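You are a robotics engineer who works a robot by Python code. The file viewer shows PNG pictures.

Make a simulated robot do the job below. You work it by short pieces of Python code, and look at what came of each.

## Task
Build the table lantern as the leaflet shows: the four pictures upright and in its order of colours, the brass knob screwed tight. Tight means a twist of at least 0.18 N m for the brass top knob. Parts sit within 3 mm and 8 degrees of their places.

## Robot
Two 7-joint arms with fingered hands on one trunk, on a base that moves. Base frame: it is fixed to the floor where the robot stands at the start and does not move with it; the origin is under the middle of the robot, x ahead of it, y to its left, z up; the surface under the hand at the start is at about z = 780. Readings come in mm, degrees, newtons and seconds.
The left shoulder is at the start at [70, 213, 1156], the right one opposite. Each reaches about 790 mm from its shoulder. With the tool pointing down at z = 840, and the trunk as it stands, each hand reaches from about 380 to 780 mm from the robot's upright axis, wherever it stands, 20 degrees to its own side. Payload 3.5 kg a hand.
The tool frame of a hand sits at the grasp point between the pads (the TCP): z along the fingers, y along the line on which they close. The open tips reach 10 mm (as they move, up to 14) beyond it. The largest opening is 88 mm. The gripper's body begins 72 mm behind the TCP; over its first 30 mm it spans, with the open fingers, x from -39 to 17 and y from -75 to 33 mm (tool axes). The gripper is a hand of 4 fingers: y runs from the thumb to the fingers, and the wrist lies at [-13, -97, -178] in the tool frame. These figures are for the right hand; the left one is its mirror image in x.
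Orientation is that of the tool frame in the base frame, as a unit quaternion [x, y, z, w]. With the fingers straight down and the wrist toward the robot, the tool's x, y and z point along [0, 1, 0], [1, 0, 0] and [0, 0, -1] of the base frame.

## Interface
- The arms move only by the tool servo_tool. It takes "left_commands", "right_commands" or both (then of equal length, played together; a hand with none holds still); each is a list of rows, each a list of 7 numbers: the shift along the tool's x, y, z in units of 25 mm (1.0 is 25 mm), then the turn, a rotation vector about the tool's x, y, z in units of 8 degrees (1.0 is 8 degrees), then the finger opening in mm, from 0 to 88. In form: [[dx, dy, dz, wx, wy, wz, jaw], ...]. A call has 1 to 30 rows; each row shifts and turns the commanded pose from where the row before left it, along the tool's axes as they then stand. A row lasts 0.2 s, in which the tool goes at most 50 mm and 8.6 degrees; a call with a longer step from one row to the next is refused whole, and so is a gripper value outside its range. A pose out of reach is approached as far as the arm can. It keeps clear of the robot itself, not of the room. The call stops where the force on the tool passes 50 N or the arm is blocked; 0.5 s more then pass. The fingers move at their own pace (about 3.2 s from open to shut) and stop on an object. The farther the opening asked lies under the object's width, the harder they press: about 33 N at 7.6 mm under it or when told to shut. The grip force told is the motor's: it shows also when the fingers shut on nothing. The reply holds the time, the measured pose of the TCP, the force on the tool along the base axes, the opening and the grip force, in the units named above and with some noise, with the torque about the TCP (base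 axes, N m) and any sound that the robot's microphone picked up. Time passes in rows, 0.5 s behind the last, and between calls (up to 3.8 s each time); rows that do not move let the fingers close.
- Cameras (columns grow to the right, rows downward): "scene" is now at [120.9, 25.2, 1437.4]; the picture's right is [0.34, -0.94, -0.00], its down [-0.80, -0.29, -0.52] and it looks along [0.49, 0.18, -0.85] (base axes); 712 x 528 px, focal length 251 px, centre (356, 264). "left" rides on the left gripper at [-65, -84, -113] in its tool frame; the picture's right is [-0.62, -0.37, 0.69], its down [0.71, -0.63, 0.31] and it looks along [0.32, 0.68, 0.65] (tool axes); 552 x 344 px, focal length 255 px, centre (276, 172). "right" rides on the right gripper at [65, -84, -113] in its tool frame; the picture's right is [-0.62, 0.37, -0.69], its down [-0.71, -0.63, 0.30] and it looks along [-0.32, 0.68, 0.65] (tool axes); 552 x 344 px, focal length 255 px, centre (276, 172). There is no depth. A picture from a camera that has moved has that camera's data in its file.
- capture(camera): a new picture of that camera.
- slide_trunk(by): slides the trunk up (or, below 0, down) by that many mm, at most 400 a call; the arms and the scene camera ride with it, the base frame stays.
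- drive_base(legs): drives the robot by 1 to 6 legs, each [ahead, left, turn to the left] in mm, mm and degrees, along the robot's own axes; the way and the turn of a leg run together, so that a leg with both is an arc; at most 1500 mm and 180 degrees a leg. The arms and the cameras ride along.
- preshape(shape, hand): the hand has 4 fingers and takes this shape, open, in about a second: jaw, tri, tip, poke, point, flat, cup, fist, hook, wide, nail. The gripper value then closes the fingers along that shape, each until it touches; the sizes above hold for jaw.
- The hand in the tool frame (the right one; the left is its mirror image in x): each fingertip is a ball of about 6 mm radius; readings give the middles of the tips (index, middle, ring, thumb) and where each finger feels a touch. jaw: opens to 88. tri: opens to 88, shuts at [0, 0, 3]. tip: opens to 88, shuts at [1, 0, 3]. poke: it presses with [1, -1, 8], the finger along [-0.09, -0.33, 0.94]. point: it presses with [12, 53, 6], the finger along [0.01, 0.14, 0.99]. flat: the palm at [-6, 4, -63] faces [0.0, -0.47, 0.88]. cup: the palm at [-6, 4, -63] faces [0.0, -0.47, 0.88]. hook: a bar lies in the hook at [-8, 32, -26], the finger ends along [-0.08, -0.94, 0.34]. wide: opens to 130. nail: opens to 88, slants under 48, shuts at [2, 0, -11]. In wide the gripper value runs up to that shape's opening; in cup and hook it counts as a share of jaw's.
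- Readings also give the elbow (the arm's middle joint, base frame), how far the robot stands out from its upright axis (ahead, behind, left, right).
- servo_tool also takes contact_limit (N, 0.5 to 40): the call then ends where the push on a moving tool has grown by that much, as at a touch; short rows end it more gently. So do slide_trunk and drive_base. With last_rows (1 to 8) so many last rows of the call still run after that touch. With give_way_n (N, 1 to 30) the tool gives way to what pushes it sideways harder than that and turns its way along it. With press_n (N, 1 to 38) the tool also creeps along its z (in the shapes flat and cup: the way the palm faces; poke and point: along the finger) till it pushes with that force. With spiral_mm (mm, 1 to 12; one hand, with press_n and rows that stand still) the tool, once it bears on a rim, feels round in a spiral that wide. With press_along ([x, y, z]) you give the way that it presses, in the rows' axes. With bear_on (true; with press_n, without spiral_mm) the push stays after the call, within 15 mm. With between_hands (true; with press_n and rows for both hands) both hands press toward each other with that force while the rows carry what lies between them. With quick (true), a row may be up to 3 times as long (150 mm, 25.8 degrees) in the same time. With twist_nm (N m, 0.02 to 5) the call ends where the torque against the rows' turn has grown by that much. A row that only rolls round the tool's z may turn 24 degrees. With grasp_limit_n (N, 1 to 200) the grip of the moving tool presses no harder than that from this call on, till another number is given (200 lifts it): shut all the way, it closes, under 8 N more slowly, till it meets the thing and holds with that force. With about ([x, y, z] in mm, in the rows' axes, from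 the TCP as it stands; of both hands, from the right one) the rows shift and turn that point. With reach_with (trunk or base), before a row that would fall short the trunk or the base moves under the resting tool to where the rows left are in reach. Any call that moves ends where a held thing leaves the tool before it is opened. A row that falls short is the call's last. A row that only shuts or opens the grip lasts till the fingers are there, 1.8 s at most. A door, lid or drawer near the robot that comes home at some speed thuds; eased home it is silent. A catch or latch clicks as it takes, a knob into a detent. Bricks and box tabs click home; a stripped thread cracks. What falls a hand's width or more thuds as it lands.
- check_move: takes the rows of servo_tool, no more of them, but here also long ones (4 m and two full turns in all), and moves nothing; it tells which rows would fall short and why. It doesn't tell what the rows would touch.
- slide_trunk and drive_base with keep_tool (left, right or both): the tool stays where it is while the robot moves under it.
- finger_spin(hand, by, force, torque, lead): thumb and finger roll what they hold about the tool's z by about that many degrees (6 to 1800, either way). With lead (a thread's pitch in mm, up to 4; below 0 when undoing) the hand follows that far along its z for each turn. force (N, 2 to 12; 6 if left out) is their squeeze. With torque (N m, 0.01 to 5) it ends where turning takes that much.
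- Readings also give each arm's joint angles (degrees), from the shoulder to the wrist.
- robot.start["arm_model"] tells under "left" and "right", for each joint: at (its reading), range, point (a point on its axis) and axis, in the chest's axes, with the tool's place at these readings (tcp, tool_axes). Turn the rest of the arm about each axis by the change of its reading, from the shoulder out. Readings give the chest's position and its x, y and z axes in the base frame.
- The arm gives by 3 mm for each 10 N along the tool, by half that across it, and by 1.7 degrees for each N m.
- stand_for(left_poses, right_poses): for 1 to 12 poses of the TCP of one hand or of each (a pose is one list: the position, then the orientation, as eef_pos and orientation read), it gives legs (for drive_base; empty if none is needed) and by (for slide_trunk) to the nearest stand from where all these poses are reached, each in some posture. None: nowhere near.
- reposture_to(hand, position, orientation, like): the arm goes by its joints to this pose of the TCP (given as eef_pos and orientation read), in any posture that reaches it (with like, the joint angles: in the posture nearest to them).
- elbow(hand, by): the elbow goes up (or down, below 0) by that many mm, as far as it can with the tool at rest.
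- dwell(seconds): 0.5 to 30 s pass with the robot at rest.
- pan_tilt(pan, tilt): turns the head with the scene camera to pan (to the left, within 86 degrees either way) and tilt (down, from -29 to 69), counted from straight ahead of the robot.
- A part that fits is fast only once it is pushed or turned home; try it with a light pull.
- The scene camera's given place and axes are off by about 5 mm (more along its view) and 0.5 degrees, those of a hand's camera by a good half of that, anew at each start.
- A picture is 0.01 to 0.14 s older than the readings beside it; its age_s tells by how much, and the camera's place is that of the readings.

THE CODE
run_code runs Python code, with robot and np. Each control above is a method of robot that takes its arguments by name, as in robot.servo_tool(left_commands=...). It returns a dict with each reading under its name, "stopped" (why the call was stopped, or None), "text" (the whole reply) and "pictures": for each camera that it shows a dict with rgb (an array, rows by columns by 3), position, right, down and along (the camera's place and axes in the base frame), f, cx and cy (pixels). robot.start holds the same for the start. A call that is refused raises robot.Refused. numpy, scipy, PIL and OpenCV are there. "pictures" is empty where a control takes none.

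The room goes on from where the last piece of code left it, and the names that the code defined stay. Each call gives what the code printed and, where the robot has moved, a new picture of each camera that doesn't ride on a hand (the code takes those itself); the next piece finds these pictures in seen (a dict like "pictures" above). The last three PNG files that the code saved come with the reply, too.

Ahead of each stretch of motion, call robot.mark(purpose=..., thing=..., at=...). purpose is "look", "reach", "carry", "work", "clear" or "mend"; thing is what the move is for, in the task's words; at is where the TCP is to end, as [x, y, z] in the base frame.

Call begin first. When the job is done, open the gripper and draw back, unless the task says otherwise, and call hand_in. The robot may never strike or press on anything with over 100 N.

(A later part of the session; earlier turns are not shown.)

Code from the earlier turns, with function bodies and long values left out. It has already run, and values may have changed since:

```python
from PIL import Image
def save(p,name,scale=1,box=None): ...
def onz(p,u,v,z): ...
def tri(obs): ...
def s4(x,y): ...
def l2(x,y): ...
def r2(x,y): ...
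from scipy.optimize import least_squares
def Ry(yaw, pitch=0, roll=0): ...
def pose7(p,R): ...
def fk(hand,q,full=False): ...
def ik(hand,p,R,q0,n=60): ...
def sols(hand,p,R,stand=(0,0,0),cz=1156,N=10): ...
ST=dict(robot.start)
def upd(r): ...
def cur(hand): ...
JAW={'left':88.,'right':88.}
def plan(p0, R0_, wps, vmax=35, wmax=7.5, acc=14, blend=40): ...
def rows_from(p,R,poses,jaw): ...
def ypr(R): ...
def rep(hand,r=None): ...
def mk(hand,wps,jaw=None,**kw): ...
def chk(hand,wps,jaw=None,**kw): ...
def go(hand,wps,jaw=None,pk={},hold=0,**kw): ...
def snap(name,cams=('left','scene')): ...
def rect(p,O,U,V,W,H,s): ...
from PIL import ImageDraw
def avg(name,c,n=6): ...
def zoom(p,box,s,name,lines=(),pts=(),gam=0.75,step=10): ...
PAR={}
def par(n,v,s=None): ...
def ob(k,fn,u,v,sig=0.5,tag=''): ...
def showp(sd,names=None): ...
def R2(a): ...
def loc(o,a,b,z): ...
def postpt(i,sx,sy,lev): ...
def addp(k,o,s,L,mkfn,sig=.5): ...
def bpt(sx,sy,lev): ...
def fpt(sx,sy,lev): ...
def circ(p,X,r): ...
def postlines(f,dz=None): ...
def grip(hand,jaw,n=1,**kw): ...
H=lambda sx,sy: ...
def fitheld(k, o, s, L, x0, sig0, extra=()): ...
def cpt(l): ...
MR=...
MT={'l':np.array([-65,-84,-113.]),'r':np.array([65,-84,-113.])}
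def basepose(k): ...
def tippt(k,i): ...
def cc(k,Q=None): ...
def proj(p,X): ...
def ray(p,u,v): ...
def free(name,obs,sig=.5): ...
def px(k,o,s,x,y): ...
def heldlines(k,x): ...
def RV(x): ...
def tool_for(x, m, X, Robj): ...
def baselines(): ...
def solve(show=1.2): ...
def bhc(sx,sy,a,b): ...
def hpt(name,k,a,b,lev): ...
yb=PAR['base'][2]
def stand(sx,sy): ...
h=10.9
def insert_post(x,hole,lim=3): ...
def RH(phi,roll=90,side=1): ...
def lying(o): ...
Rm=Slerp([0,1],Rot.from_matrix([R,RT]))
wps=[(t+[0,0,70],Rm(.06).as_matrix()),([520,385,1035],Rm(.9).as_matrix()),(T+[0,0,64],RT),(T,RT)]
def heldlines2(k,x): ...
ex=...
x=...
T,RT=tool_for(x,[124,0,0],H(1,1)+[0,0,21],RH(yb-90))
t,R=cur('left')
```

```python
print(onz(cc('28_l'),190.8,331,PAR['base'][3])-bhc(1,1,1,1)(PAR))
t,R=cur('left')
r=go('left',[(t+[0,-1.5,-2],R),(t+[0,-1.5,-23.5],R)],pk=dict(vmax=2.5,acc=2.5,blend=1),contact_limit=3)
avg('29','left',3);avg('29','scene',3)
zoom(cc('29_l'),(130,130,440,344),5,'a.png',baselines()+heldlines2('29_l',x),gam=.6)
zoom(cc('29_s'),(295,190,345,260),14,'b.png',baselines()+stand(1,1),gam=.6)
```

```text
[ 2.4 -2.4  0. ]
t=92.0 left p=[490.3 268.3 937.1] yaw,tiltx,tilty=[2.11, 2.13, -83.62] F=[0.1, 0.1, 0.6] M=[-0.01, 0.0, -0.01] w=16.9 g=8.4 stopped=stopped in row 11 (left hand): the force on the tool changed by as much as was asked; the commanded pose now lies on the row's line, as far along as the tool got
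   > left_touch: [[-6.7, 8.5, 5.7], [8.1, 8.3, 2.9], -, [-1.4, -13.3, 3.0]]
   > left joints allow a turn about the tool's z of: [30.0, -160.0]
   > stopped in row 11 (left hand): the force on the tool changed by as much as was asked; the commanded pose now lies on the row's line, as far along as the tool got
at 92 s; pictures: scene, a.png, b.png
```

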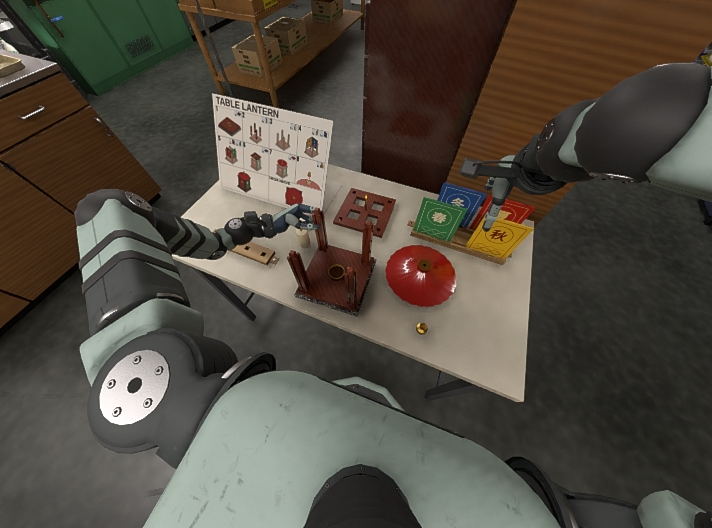

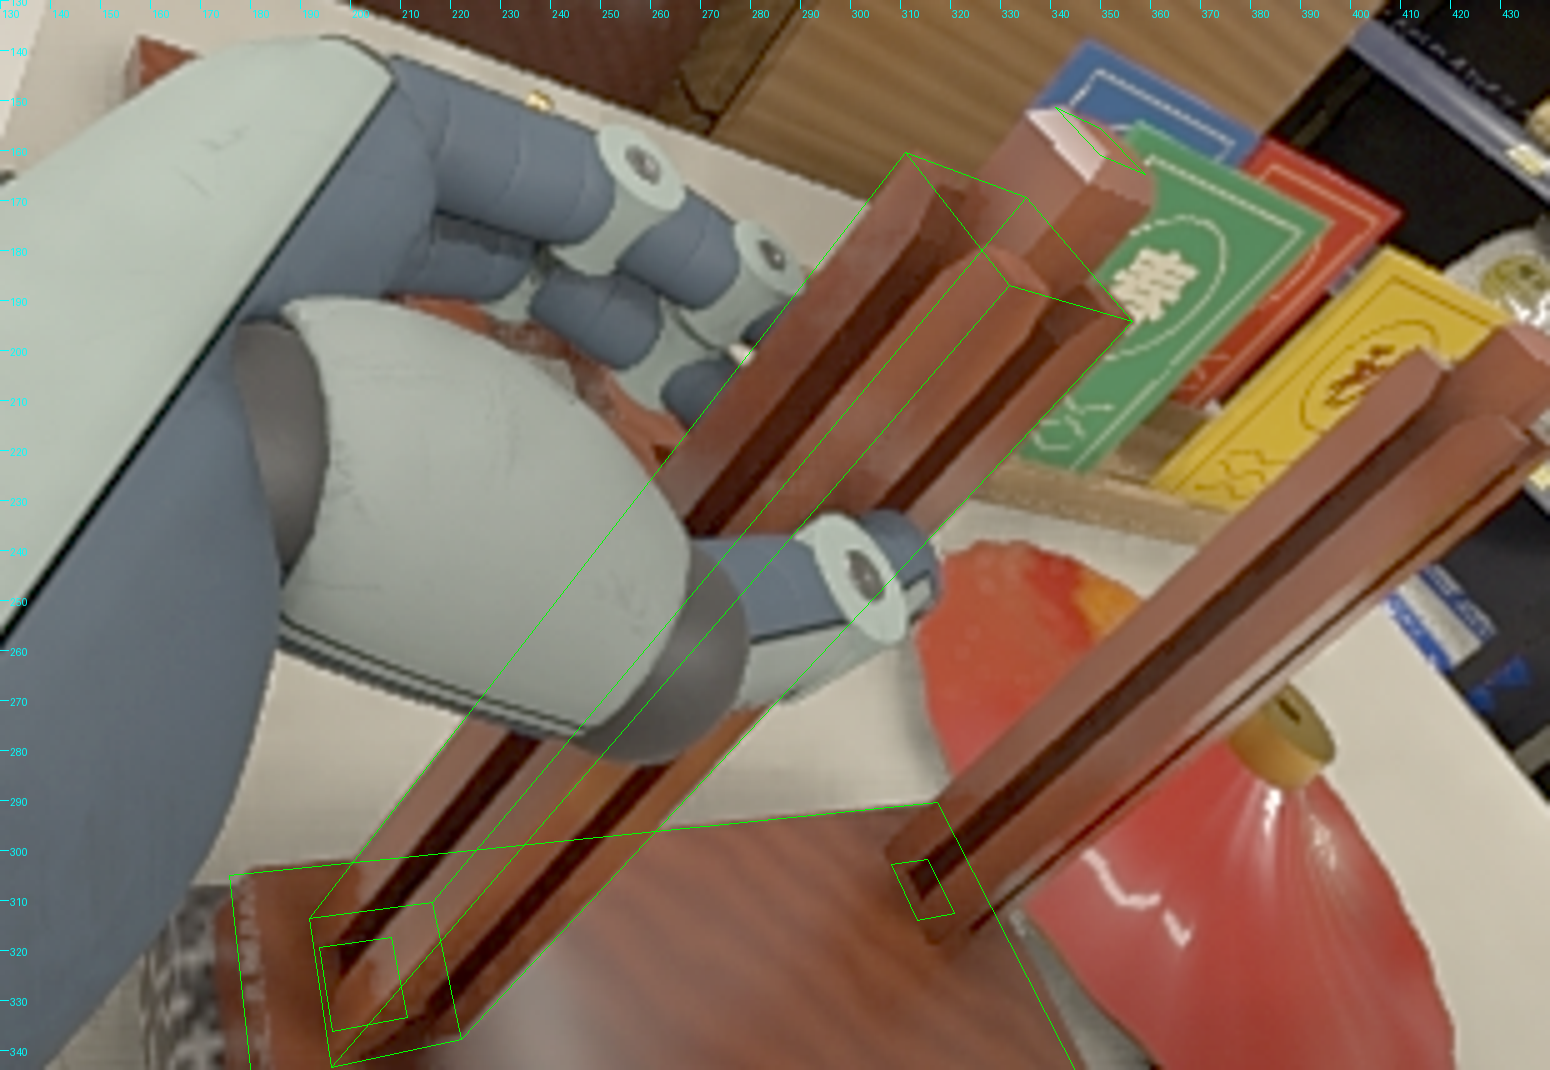

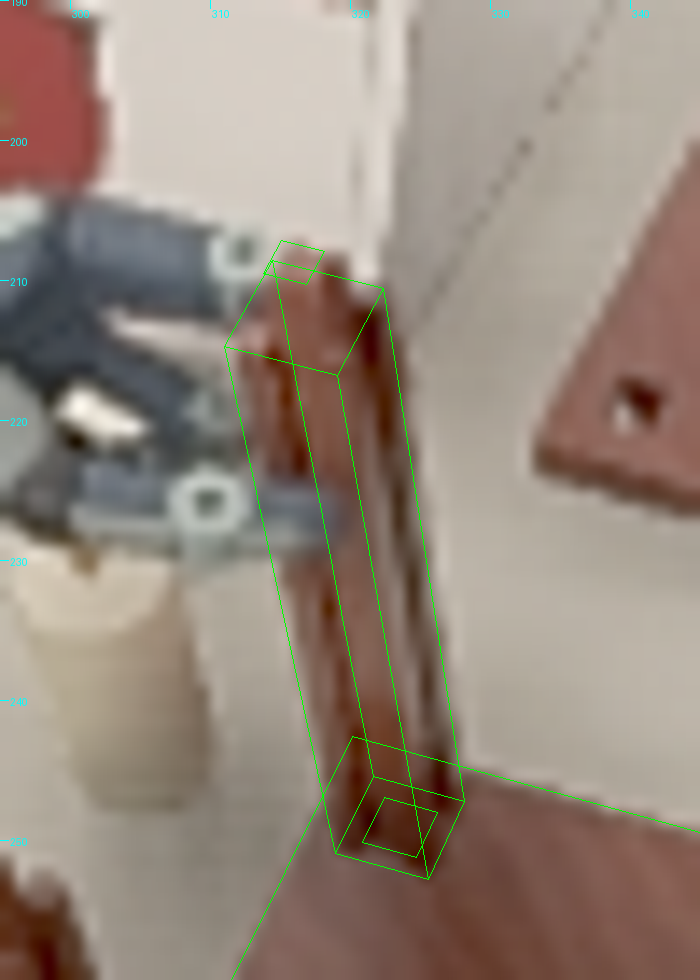

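```python
def toolrect(ks,kl,x0,name):
    t,R=cc(kl)['tcp'];s=3
    im=Image.fromarray(rect(cc(ks),t+R@[x0,-200,-280],R[:,1],R[:,2],290,310,s));d=ImageDraw.Draw(im)
    for y in range(-200,90,20): d.line([((y+200)*s,0),((y+200)*s,930)],fill=(0,160,160));d.text(((y+200)*s+2,2),str(y),fill=(255,255,0))
    for z in range(-280,30,20): d.line([(0,(z+280)*s),(870,(z+280)*s)],fill=(0,160,160));d.text((2,(z+280)*s+2),str(z),fill=(255,255,0))
    im.save(name)
toolrect('27_s','27_l',10,'a.png');toolrect('18_s','18_l',10,'b.png')
zoom(cc('10_s'),(280,105,410,235),8,'c.png',gam=.5)
```

```text
at 92 s; pictures: a.png, b.png, c.png
```

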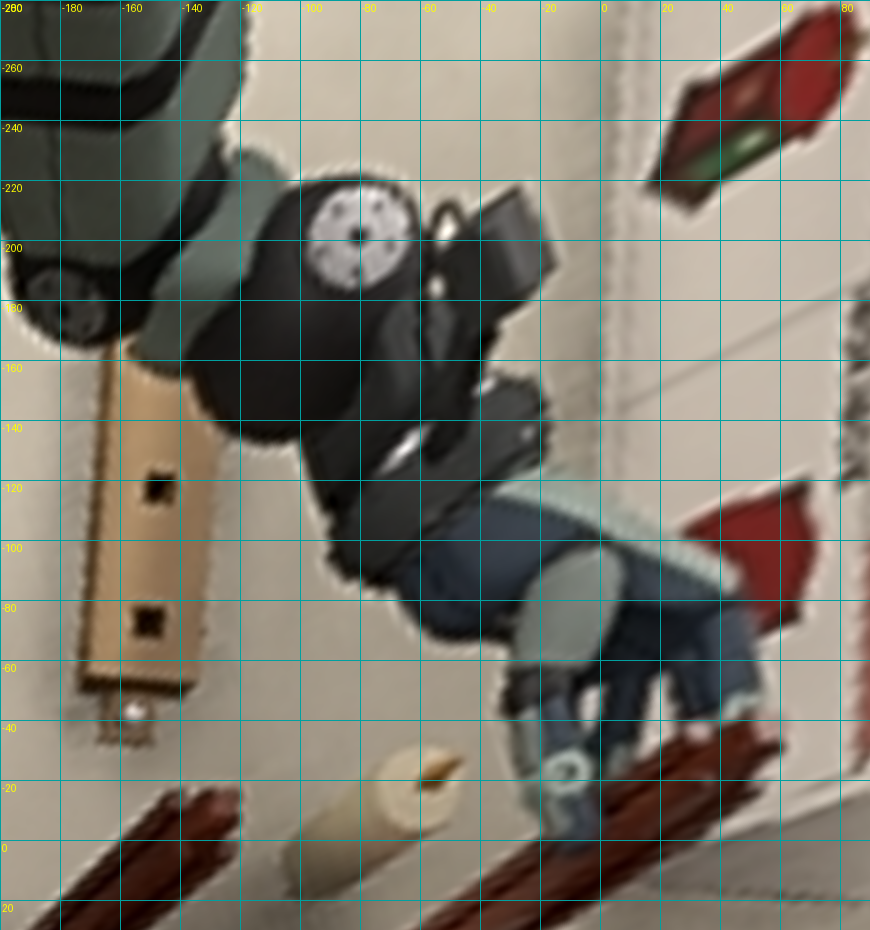

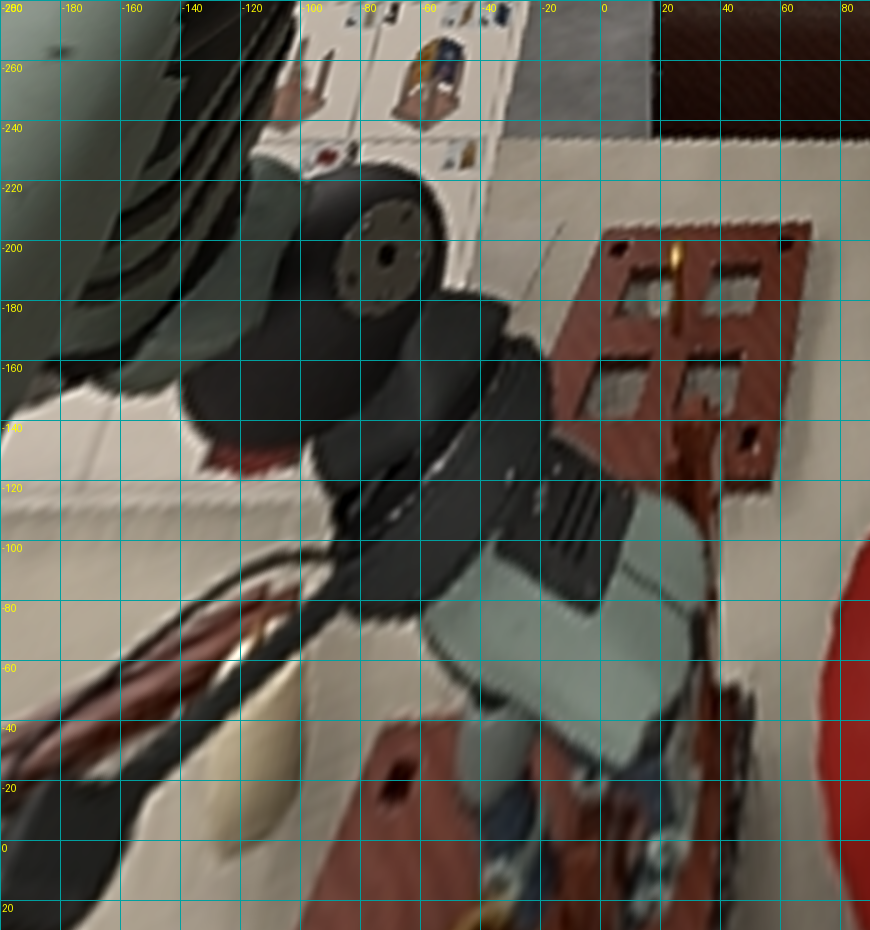

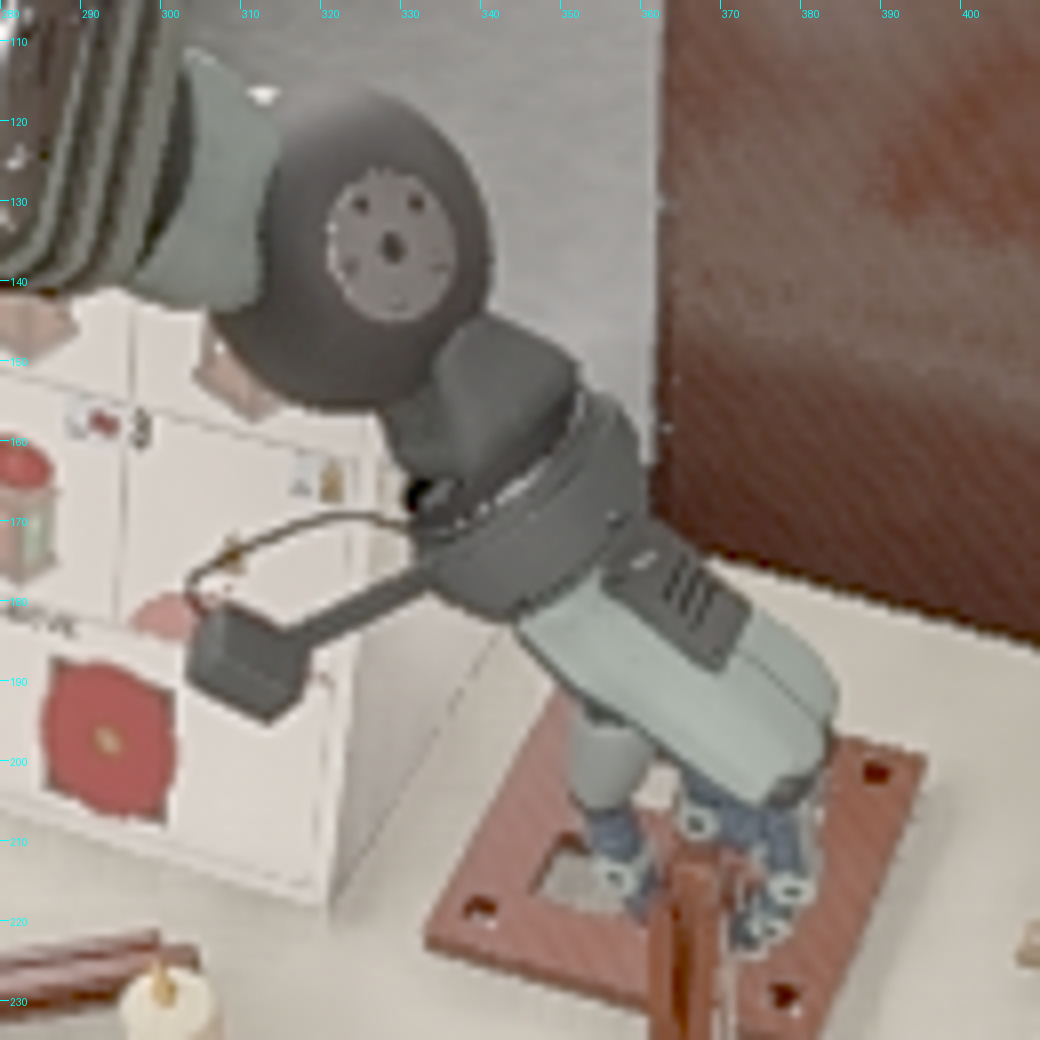

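```python
def cyl(a,b,r,n=16,m=4):
    a,b=np.array(a,float),np.array(b,float);d=(b-a)/np.linalg.norm(b-a);u=np.cross(d,[.3,.5,.1]);u/=np.linalg.norm(u);v=np.cross(d,u)
    return [a+(b-a)*s+r*(u*np.cos(t)+v*np.sin(t)) for s in np.linspace(0,1,m) for t in np.linspace(0,2*np.pi,n,endpoint=False)]
def sph(c,r,n=80):
    i=np.arange(n)+.5;ph=np.arccos(1-2*i/n);th=np.pi*(1+5**.5)*i
    return list(np.array(c)+r*np.c_[np.cos(th)*np.sin(ph),np.sin(th)*np.sin(ph),np.cos(ph)])
W0=np.array([13,-97,-178.]);ax=np.array([0,.605,.796])
camb=[MT['l']+MR['l']@[a,b,c] for a in (-14,0,14) for b in (-11,0,11) for c in (-22,-11,0)]
HP=dict(wrist=sph(W0,39),link=cyl(W0+ax*30,W0+ax*68,28),flange=cyl(W0+ax*68,W0+ax*92,31,24),cam=camb,rod=cyl([-18,-52,-118],[-66,-89,-120],4,4,8),
 palm=[np.array([x_,y_,z_]) for x_ in (-17,11,39) for y_,z_ in [(-55,-95),(-30,-112),(0,-100),(33,-80),(25,-55),(-30,-65),(-45,-75)]],
 fingers=[np.array(a) for a in [(-13,45,-40),(14,45,-40),(-13,40,0),(14,40,0),(0,-40,0),(-10,-42,-30),(10,-42,-30),(28,15,-30)]])
HP={k:np.array(v,float) for k,v in HP.items()};HA=np.vstack(list(HP.values()))
def drawhand(ks,kl,box,s,name):
    t,R=cc(kl)['tcp'];p=cc(ks);im=zoom(p,box,s,None,gam=.5);d=ImageDraw.Draw(im)
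    for u,v in (proj(p,t+HA@R.T)-box[:2])*s: d.ellipse([u-1,v-1,u+1,v+1],fill=(0,255,0))
    im.save(name)
drawhand('10_s','10_l',(280,105,410,235),7,'a.png');drawhand('27_s','27_l',(205,180,335,250),8,'b.png');drawhand('20_s','20_l',(90,140,230,230),8,'c.png')
def postdist(X):
    o=PAR['base'];L=np.c_[(X[:,:2]-o[:2])@R2(o[2]),X[:,2]-o[3]];a=np.abs(np.abs(L[:,:2])-PAR['dims'][0])
    d1=np.c_[a-11,L[:,2]-162];d2=np.c_[a-6,L[:,2]-176]
    f=lambda d:np.linalg.norm(np.maximum(d,0),axis=1)+np.minimum(d.max(1),0)
    return np.minimum(f(d1),f(d2))
C0=np.r_[PAR['base'][:2],873]
for pitch in (0,-8,-15):
  for roll in (-20,0,15,30,45,60,75):
    best=max((min(postdist(C0-[0,0,abs(pitch)*.33]+HA@(Ry(y,0,roll)@RV([-pitch,0,0])).T)),y) for y in range(-135,-45,3))
    Rr=Ry(best[1],0,roll)@RV([-pitch,0,0])
    print(pitch,roll,np.round(best,1),'cam',Rr@MT['l'],'wrist',Rr@W0)
```

```text
0 -20 [  13.9 -123. ] cam [ 26.9  82.7 128.4] wrist [114.1  41.5 162.8]
0 0 [ 15.2 -57. ] cam [-100.3   35.   113. ] wrist [-41.9  88.4 178. ]
0 15 [  22.1 -114. ] cam [-49.9 114.2  92.3] wrist [  8.8 102.2 175.3]
0 30 [  18.2 -126. ] cam [-41.9 134.3  65.4] wrist [ -5.9 124.2 160.7]
0 45 [ 14.6 -57. ] cam [-151.3    1.9   33.9] wrist [-150.7   17.8  135.1]
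0 60 [  7.3 -57. ] cam [-155.1   -0.6    0.2] wrist [-176.7    0.9  100.3]
0 75 [ 10.5 -78. ] cam [-140.7   56.   -33.5] wrist [-185.1   59.8   58.6]
-8 -20 [  15.9 -111. ] cam [  6.6  69.7 138.4] wrist [ 97.5  38.9 173.9]
-8 0 [ 28.1 -57. ] cam [-91.3  21.2 123.6] wrist [-27.9  66.9 189.8]
-8 15 [  27. -126.] cam [-37.  110.3 102.6] wrist [ 12.3  79.2 186.7]
-8 30 [ 17.5 -48. ] cam [-132.9  -28.9   74.5] wrist [-109.8   -3.   170.8]
-8 45 [ 13.3 -66. ] cam [-149.3    7.4   41.4] wrist [-143.2   14.3  143.4]
-8 60 [  6.7 -84. ] cam [-145.8   52.5    5.5] wrist [-164.4   54.4  106.1]
-8 75 [ 10.1 -87. ] cam [-139.5   60.2  -30.8] wrist [-183.4   61.8   61.7]
-15 -20 [  11.9 -105. ] cam [ -2.3  54.3 145.2] wrist [ 89.2  25.4 180.7]
-15 0 [  29.3 -132. ] cam [-13.6  82.1 130.9] wrist [ 41.5  26.7 197. ]
-15 15 [  27.1 -135. ] cam [-31.7 105.  109.6] wrist [  6.5  60.9 193.7]
-15 30 [ 17.8 -75. ] cam [-131.    18.6   80.9] wrist [-96.6  23.4 177.1]
-15 45 [ 10.2 -72. ] cam [-147.8    6.5   46.6] wrist [-138.5    5.1  148.5]
-15 60 [  6.6 -90. ] cam [-145.9   51.9    9.2] wrist [-164.1   47.6  109.8]
-15 75 [  9.7 -93. ] cam [-140.3   59.3  -28.9] wrist [-184.2   57.3   63.6]
at 92 s; pictures: a.png, b.png, c.png
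```

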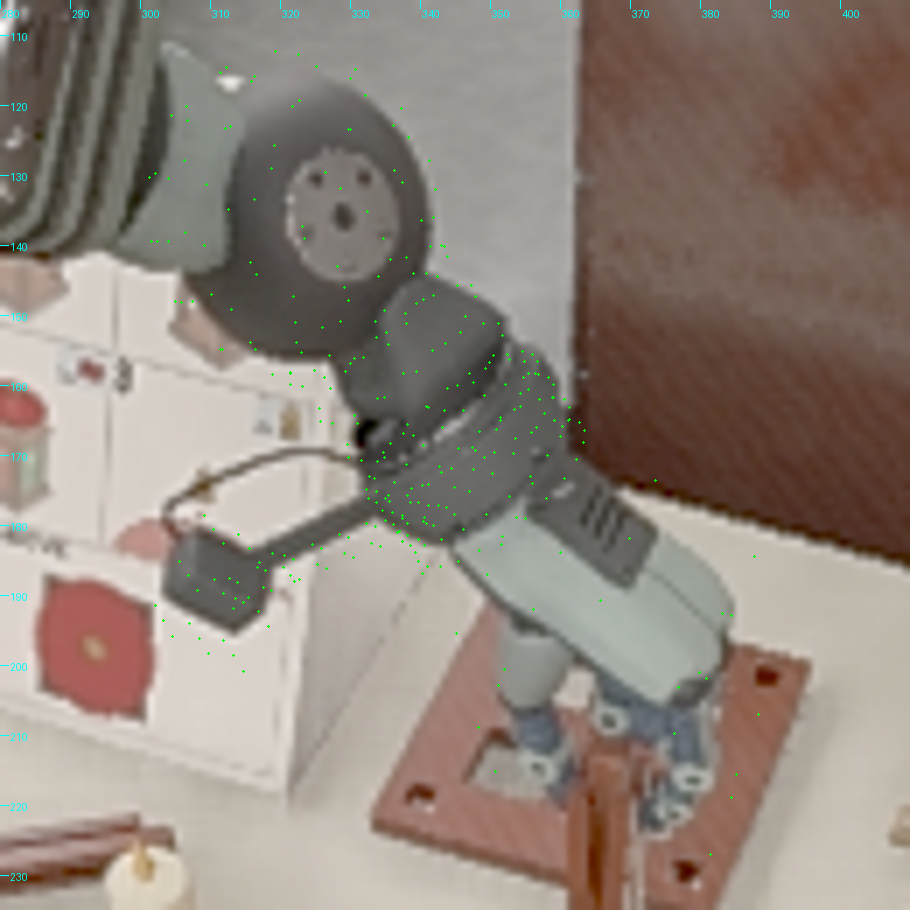

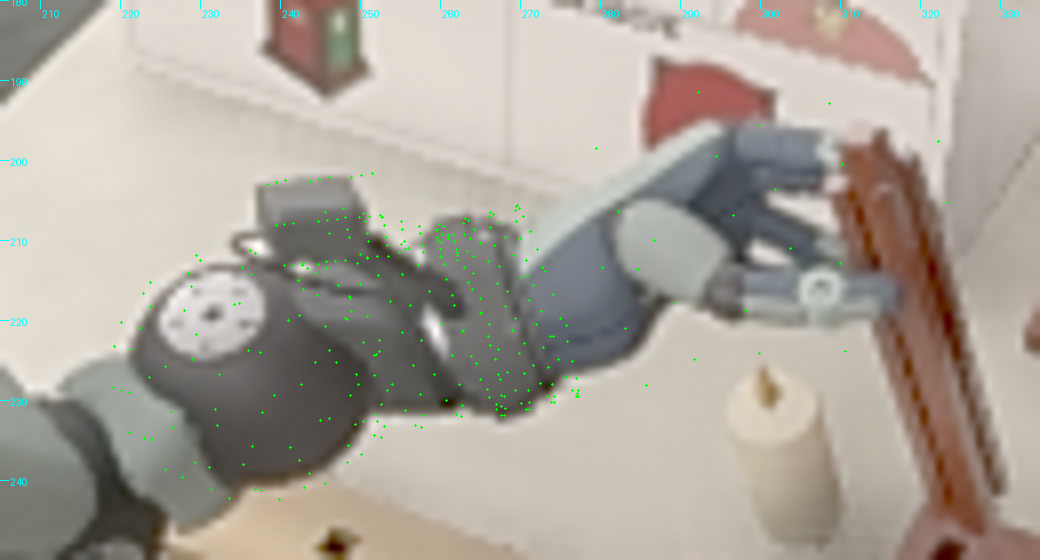

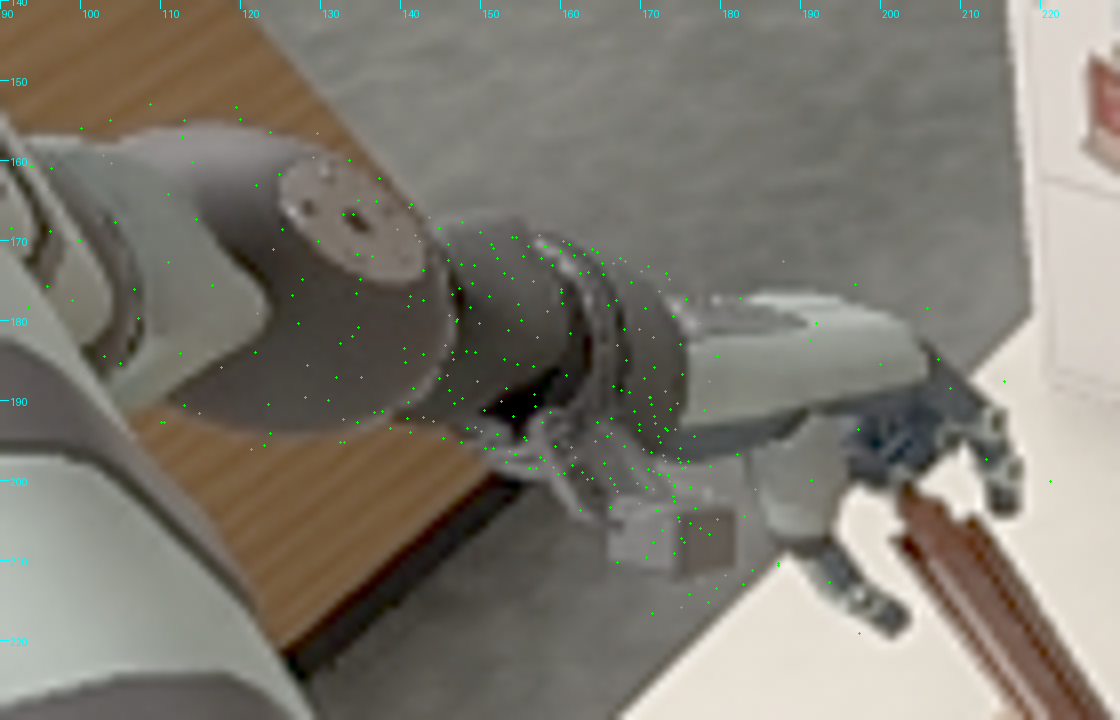

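```python
print('flame',tri([(cc(k),u,v) for k,u,v in [px('23_l',(240,100),5,1017,958),px('24_l',(160,80),4,636,865),px('6_l',(200,60),4,887,281),px('0_l',(300,5),5,283,979),px('2_s',(280,180),9,185,410)]]))
def fitcircle(pts,x0,zs=30):
    f=lambda c:np.r_[[np.linalg.norm(onz(cc(k),u,v,c[2])[:2]-c[:2])-c[3] for k,u,v in pts],(c[2]-x0[2])/zs]
    r=least_squares(f,x0);print('circle',r.x,'res',r.fun);return r.x
pts=[px('23_l',(240,100),5,*a) for a in [(868,880),(1065,740),(1385,1040),(1175,1205),(950,1085)]]+[px('24_l',(160,80),4,*a) for a in [(900,532),(640,770),(720,600),(1180,640)]]+[px('6_l',(200,60),4,*a) for a in [(849,328),(930,260),(993,308),(915,373)]]+[px('0_l',(300,5),5,*a) for a in [(265,1008),(338,934),(404,1000),(332,1075)]]
CA=fitcircle(pts,[509,346,845,18])
RG=fitcircle([px('14_l',(280,120),5,*a) for a in [(1015,745),(1145,643),(1235,915),(1300,705),(1100,865)]]+[px('0_l',(300,5),5,*a) for a in [(1128,812),(1250,706),(1250,913),(1180,735)]],[425,198,820,21])
def pathclear(hand,wps,extra=None,**kw):
    p,R=cur(hand);ps=plan(p,R,wps,**kw);M=HA*([1,1,1] if hand=='left' else [-1,1,1])
    if extra is not None: M=np.vstack([M,extra])
    print('post clearance',np.array([postdist(a+M@b.T).min() for a,b in ps]),'zmin',np.array([(a+M@b.T)[:,2].min() for a,b in ps]))
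t,R=cur('left');gc=np.r_[CA[:2],CA[2]-7];RC=Ry(-45,-4)
wps=[(t+[0,42,8],R),(gc+[0,0,75],RC),(gc+[0,0,45],RC)]
pathclear('left',wps+[(gc,RC)],vmax=25,acc=8,blend=15);chk('left',wps+[(gc,RC)],56,vmax=25,acc=8,blend=15)
```

```text
flame (array([507.3, 345.8, 872.8]), [0.4, 1.6, 1.1, 0.4, 2.2])
circle [506.9 346.3 848.3  17.5] res [-0.3 -0.3  0.3 -0.1 -1.1 -0.7  0.8  0.4 -0.7  0.8 -0.6  0.5  0.   0.1  0.6  0.7 -0.3  0.1]
circle [424.1 196.9 823.2  20.9] res [ 0.3  0.4 -0.  -0.3 -1.2  1.2 -0.3 -0.1  0.1  0.1]
post clearance [27.2 29.1 37.5 42.3 42.  41.4 40.8 40.1 39.4 38.7 38.  37.5 37.2 37.1 37.3 37.9 35.5 34.6 34.6 34.6 34.6] zmin [905.2 907.6 911.5 916.5 921.2 926.5 929.4 928.5 927.3 925.3 923.6 922.2 921.1 919.6 917.3 914.7 901.3 877.5 856.9 843.9 838.5]
21 every row is in reach
left fingertips at the last pose, as now bent (base frame): [[513.0, 334.0, 835.0], [523.0, 345.0, 836.0], [523.0, 363.0, 895.0], [497.0, 359.0, 839.0]]
at 92 s; pictures: scene
```

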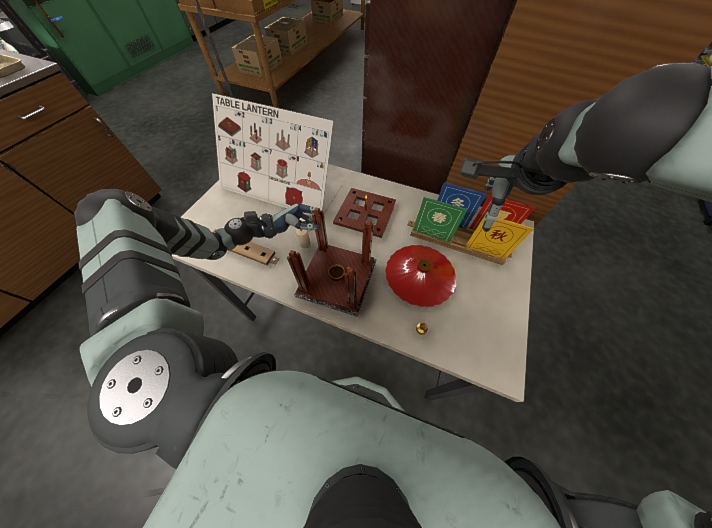

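```python
robot.mark(purpose='clear',thing='post',at=(t+[0,42,8]).tolist())
r=grip('left',56,1)
robot.mark(purpose='reach',thing='candle',at=gc.tolist())
r=go('left',wps[:2]+[(gc,RC)],56,pk=dict(vmax=25,acc=8,blend=15),hold=1)
avg('30','left',2);avg('30','scene',3)
def ring(c,r): return [np.array(c[:3])+[r*np.cos(a),r*np.sin(a),0] for a in np.linspace(0,2*np.pi,40)]
p=cc('30_l');t,R=p['tcp']
zoom(p,(200,130,440,320),6,'a.png',[circ(p,t+R@np.array(x),6) for x in p['tips']]+[ring(CA,17.5),ring(CA[:3]-[0,0,68],17.5)],gam=.8)
allposts=lambda: sum([stand(a,b) for a in (1,-1) for b in (1,-1)],[])
zoom(cc('30_s'),(270,190,400,325),9,'b.png',baselines()+allposts(),gam=.6)
```

```text
t=93.7 left p=[490.4 269.  937.4] yaw,tiltx,tilty=[2.11, 2.13, -83.62] F=[0.4, 0.3, -0.1] M=[0.0, -0.02, -0.02] w=56.9 g=0.0 stopped=None
   > left_mean force: [0.1, -0.04, 0.14]
   > right_mean force: [-0.19, -0.12, 0.06]
   > left joints allow a turn about the tool's z of: [30.0, -160.0]
   tips [[-6.9, 32.6, 4.3], [7.9, 33.9, 3.7], [20.3, -6.1, -47.2], [-0.4, -35.0, 3.1]]
t=98.2 left p=[509.  345.8 840.9] yaw,tiltx,tilty=[-45.18, -2.56, 2.91] F=[0.2, 0.2, -0.7] M=[0.01, -0.01, 0.0] w=57.1 g=0.0 stopped=None
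   > left joints allow a turn about the tool's z of: [170.0, -310.0]
at 98 s; pictures: scene, a.png, b.png
```

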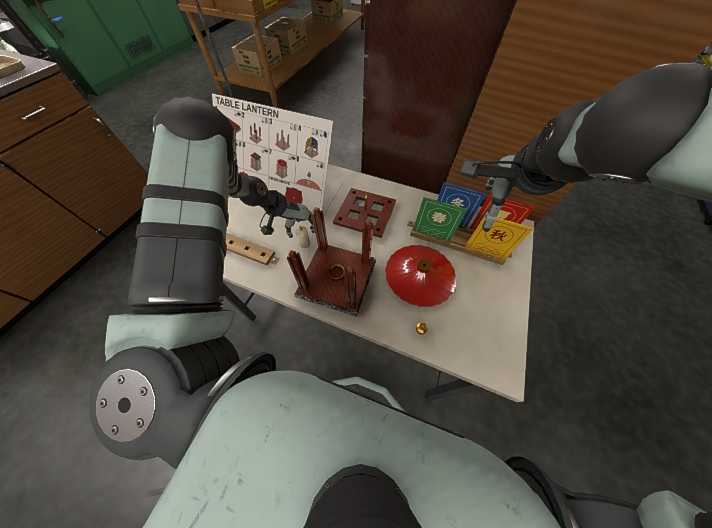

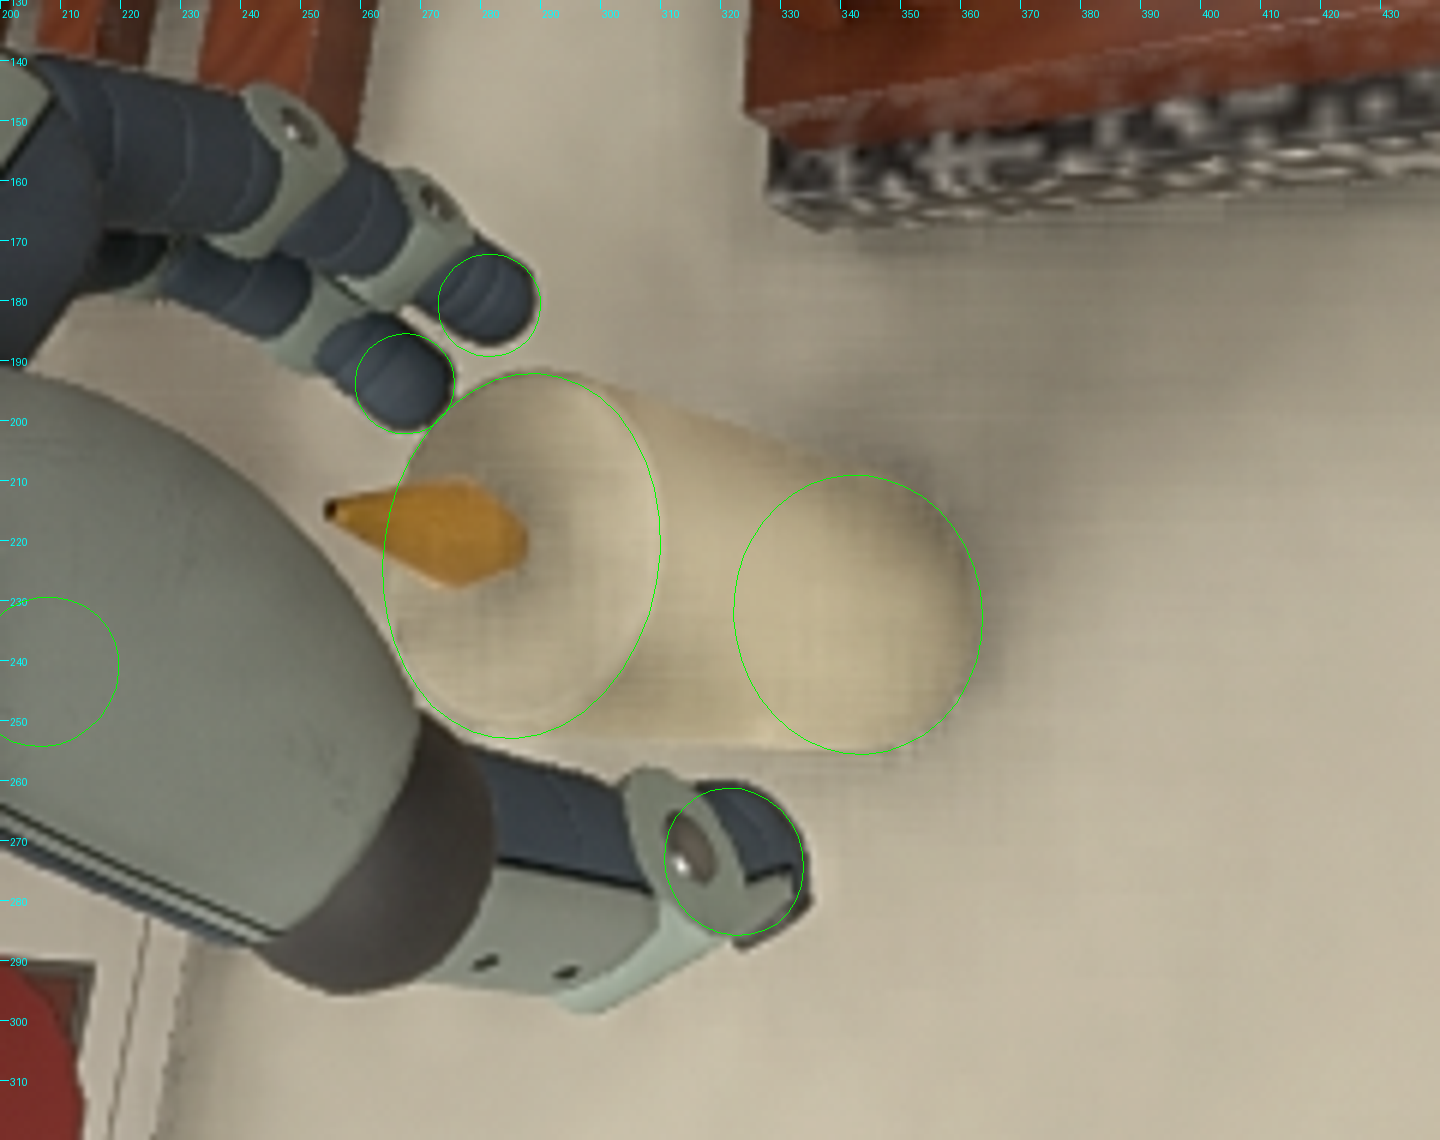

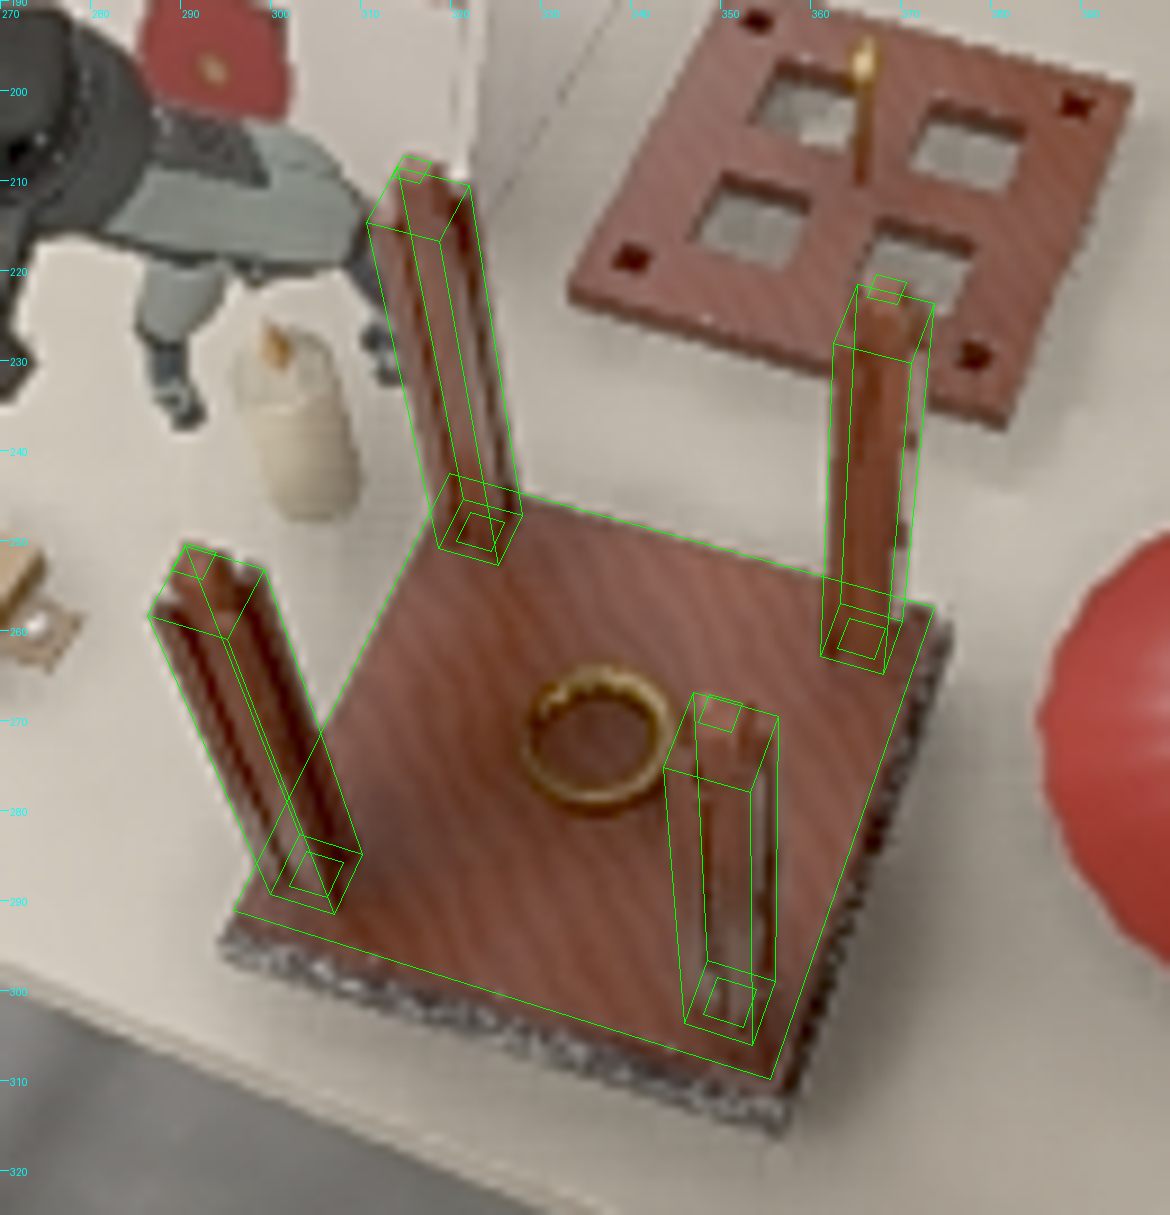

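```python
t,R=cur('left');d=R.T@np.array([-1.8,0.4,0])/25
JAW['left']=0
r=upd(robot.servo_tool(left_commands=[[*d,0,0,0,56]]+[[0,0,0,0,0,0,0]]*4,grasp_limit_n=8));rep('left',r);print(ST['left_fingertips'])
t,R=cur('left');zc=t[2]-779.5
cand=np.array([R.T@(q-t) for z in (780,800,820,848) for q in ring(np.r_[t[:2],z],17.5)[::4]])
RC2=Ry(-57,-4);C=np.r_[PAR['base'][:2],PAR['base'][3]+zc]
wps=[(t+[0,0,35],R),([428,335,935],RC2),([425,198,935],RC2),(C+[0,0,22],RC2)]
pathclear('left',wps+[(C,RC2)],cand,vmax=24,acc=6,blend=25);chk('left',wps+[(C,RC2)],vmax=24,acc=6,blend=25)
avg('31','left',2)
p=cc('31_l');t,R=p['tcp']
zoom(p,(200,130,440,320),5,'a.png',[circ(p,t+R@np.array(x),6) for x in p['tips']]+[ring(CA,17.5),ring(CA[:3]-[0,0,68],17.5)],gam=.8)
```

```text
t=100.9 left p=[506.3 345.8 840.3] yaw,tiltx,tilty=[-45.18, -2.56, 2.91] F=[0.1, 0.2, -0.6] M=[0.05, -0.01, -0.01] w=28.3 g=5.5 stopped=None
   > left_mean force: [0.0, -0.37, 0.24]
   > left_touch: [[-6.5, 16.1, 4.3], [6.4, 15.0, 2.8], -, [-0.6, -18.8, 3.3]]
   > right_mean force: [-0.33, 0.12, -0.02]
   > left joints allow a turn about the tool's z of: [170.0, -310.0]
[[-6.6, 19.6, 3.2], [7.0, 19.0, 3.4], [21.3, -5.3, -51.2], [-0.3, -23.5, 3.5]]
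post clearance [33.4 33.4 32.1 25.2 17.  14.5 24.6 16.6 14.2  9.1 13.4 30.4 33.  31.7 31.1 26.8 23.  21.4] zmin [784.1 793.9 808.7 824.6 838.5 852.5 865.6 873.2 874.6 874.6 874.6 874.6 873.7 862.2 841.8 826.2 816.3 812.3]
18 every row is in reach
left fingertips at the last pose, as now bent (base frame): [[430.0, 180.0, 868.0], [441.0, 188.0, 868.0], [442.0, 213.0, 925.0], [412.0, 220.0, 871.0]]
at 101 s; pictures: scene, a.png
```

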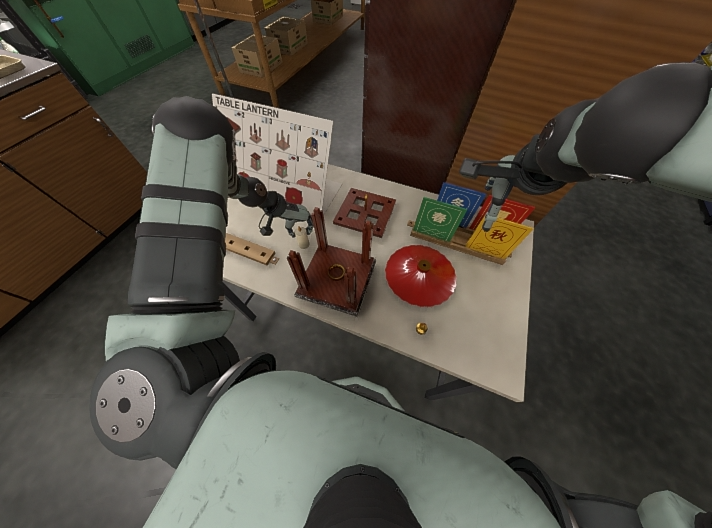

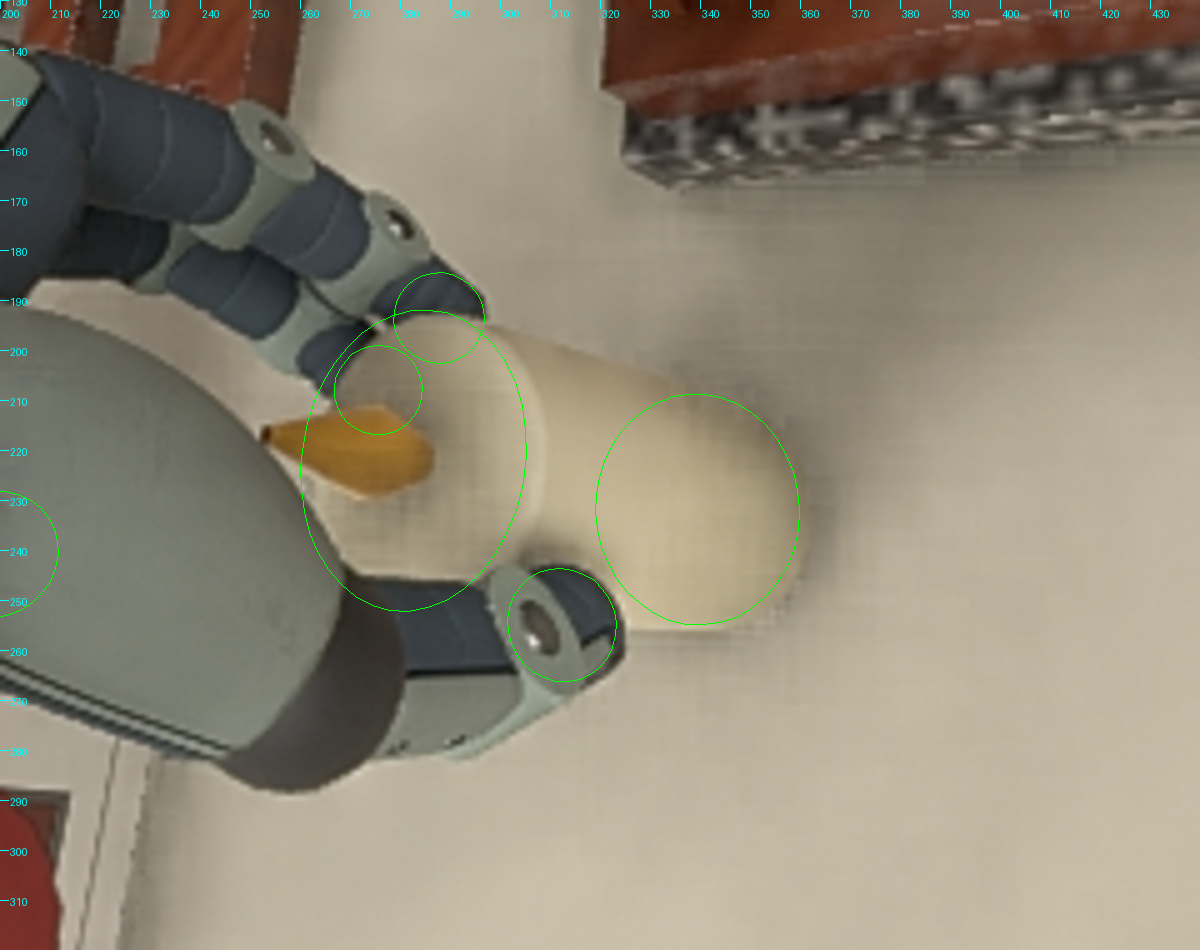

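```python
t,R=cur('left')
wps=[(t+[-3,5,38],R),([413,352,948],RC2),([415,245,948],RC2),([425,198,935],RC2),(C+[0,0,30],RC2)]
pathclear('left',wps,cand,vmax=22,acc=6,blend=25)
robot.mark(purpose='carry',thing='candle',at=C.tolist())
r=go('left',wps,pk=dict(vmax=22,acc=6,blend=25),hold=1);print(ST['left_fingertips'],ST['left_joint angles'])
avg('32','left',3);avg('32','scene',3)
p=cc('32_l');t,R=p['tcp'];B0=np.r_[PAR['base'][:2],823]
L=[ring(t+[0,0,848.3-840.3],17.5),ring(t-[0,0,zc],17.5),ring(B0,21),ring(B0,24)]+baselines()+allposts()
zoom(p,(200,130,460,330),6,'a.png',L,gam=.8)
zoom(cc('32_s'),(290,210,390,310),10,'b.png',L,gam=.7)
```

```text
post clearance [33.6 34.2 34.6 31.2 27.  27.1 33.  43.1 40.5 31.8 29.6 25.2 24.  22.4 26.9 33.5 31.1 31.1 31.1] zmin [784.1 794.  809.2 826.  839.3 852.6 865.8 878.3 885.8 887.6 887.6 887.6 887.2 884.7 879.7 870.2 856.4 846.4 842.3]
t=105.8 left p=[425.8 199.9 904.1] yaw,tiltx,tilty=[-57.24, -2.38, 3.24] F=[0.1, -0.4, -0.1] M=[0.02, 0.0, -0.02] w=29.8 g=5.8 stopped=None
   > left_touch: [[-6.5, 15.1, 3.5], [6.1, 14.5, 3.1], -, [0.8, -19.1, 2.0]]
   > left joints allow a turn about the tool's z of: [130.0, -30.0]
[[-7.1, 18.8, 3.7], [7.0, 19.0, 3.4], [20.2, -4.0, -53.6], [0.0, -23.9, 1.8]] [132.4, -4.1, -29.0, 121.0, -55.0, -1.2, -63.9]
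at 106 s; pictures: scene, a.png, b.png
```

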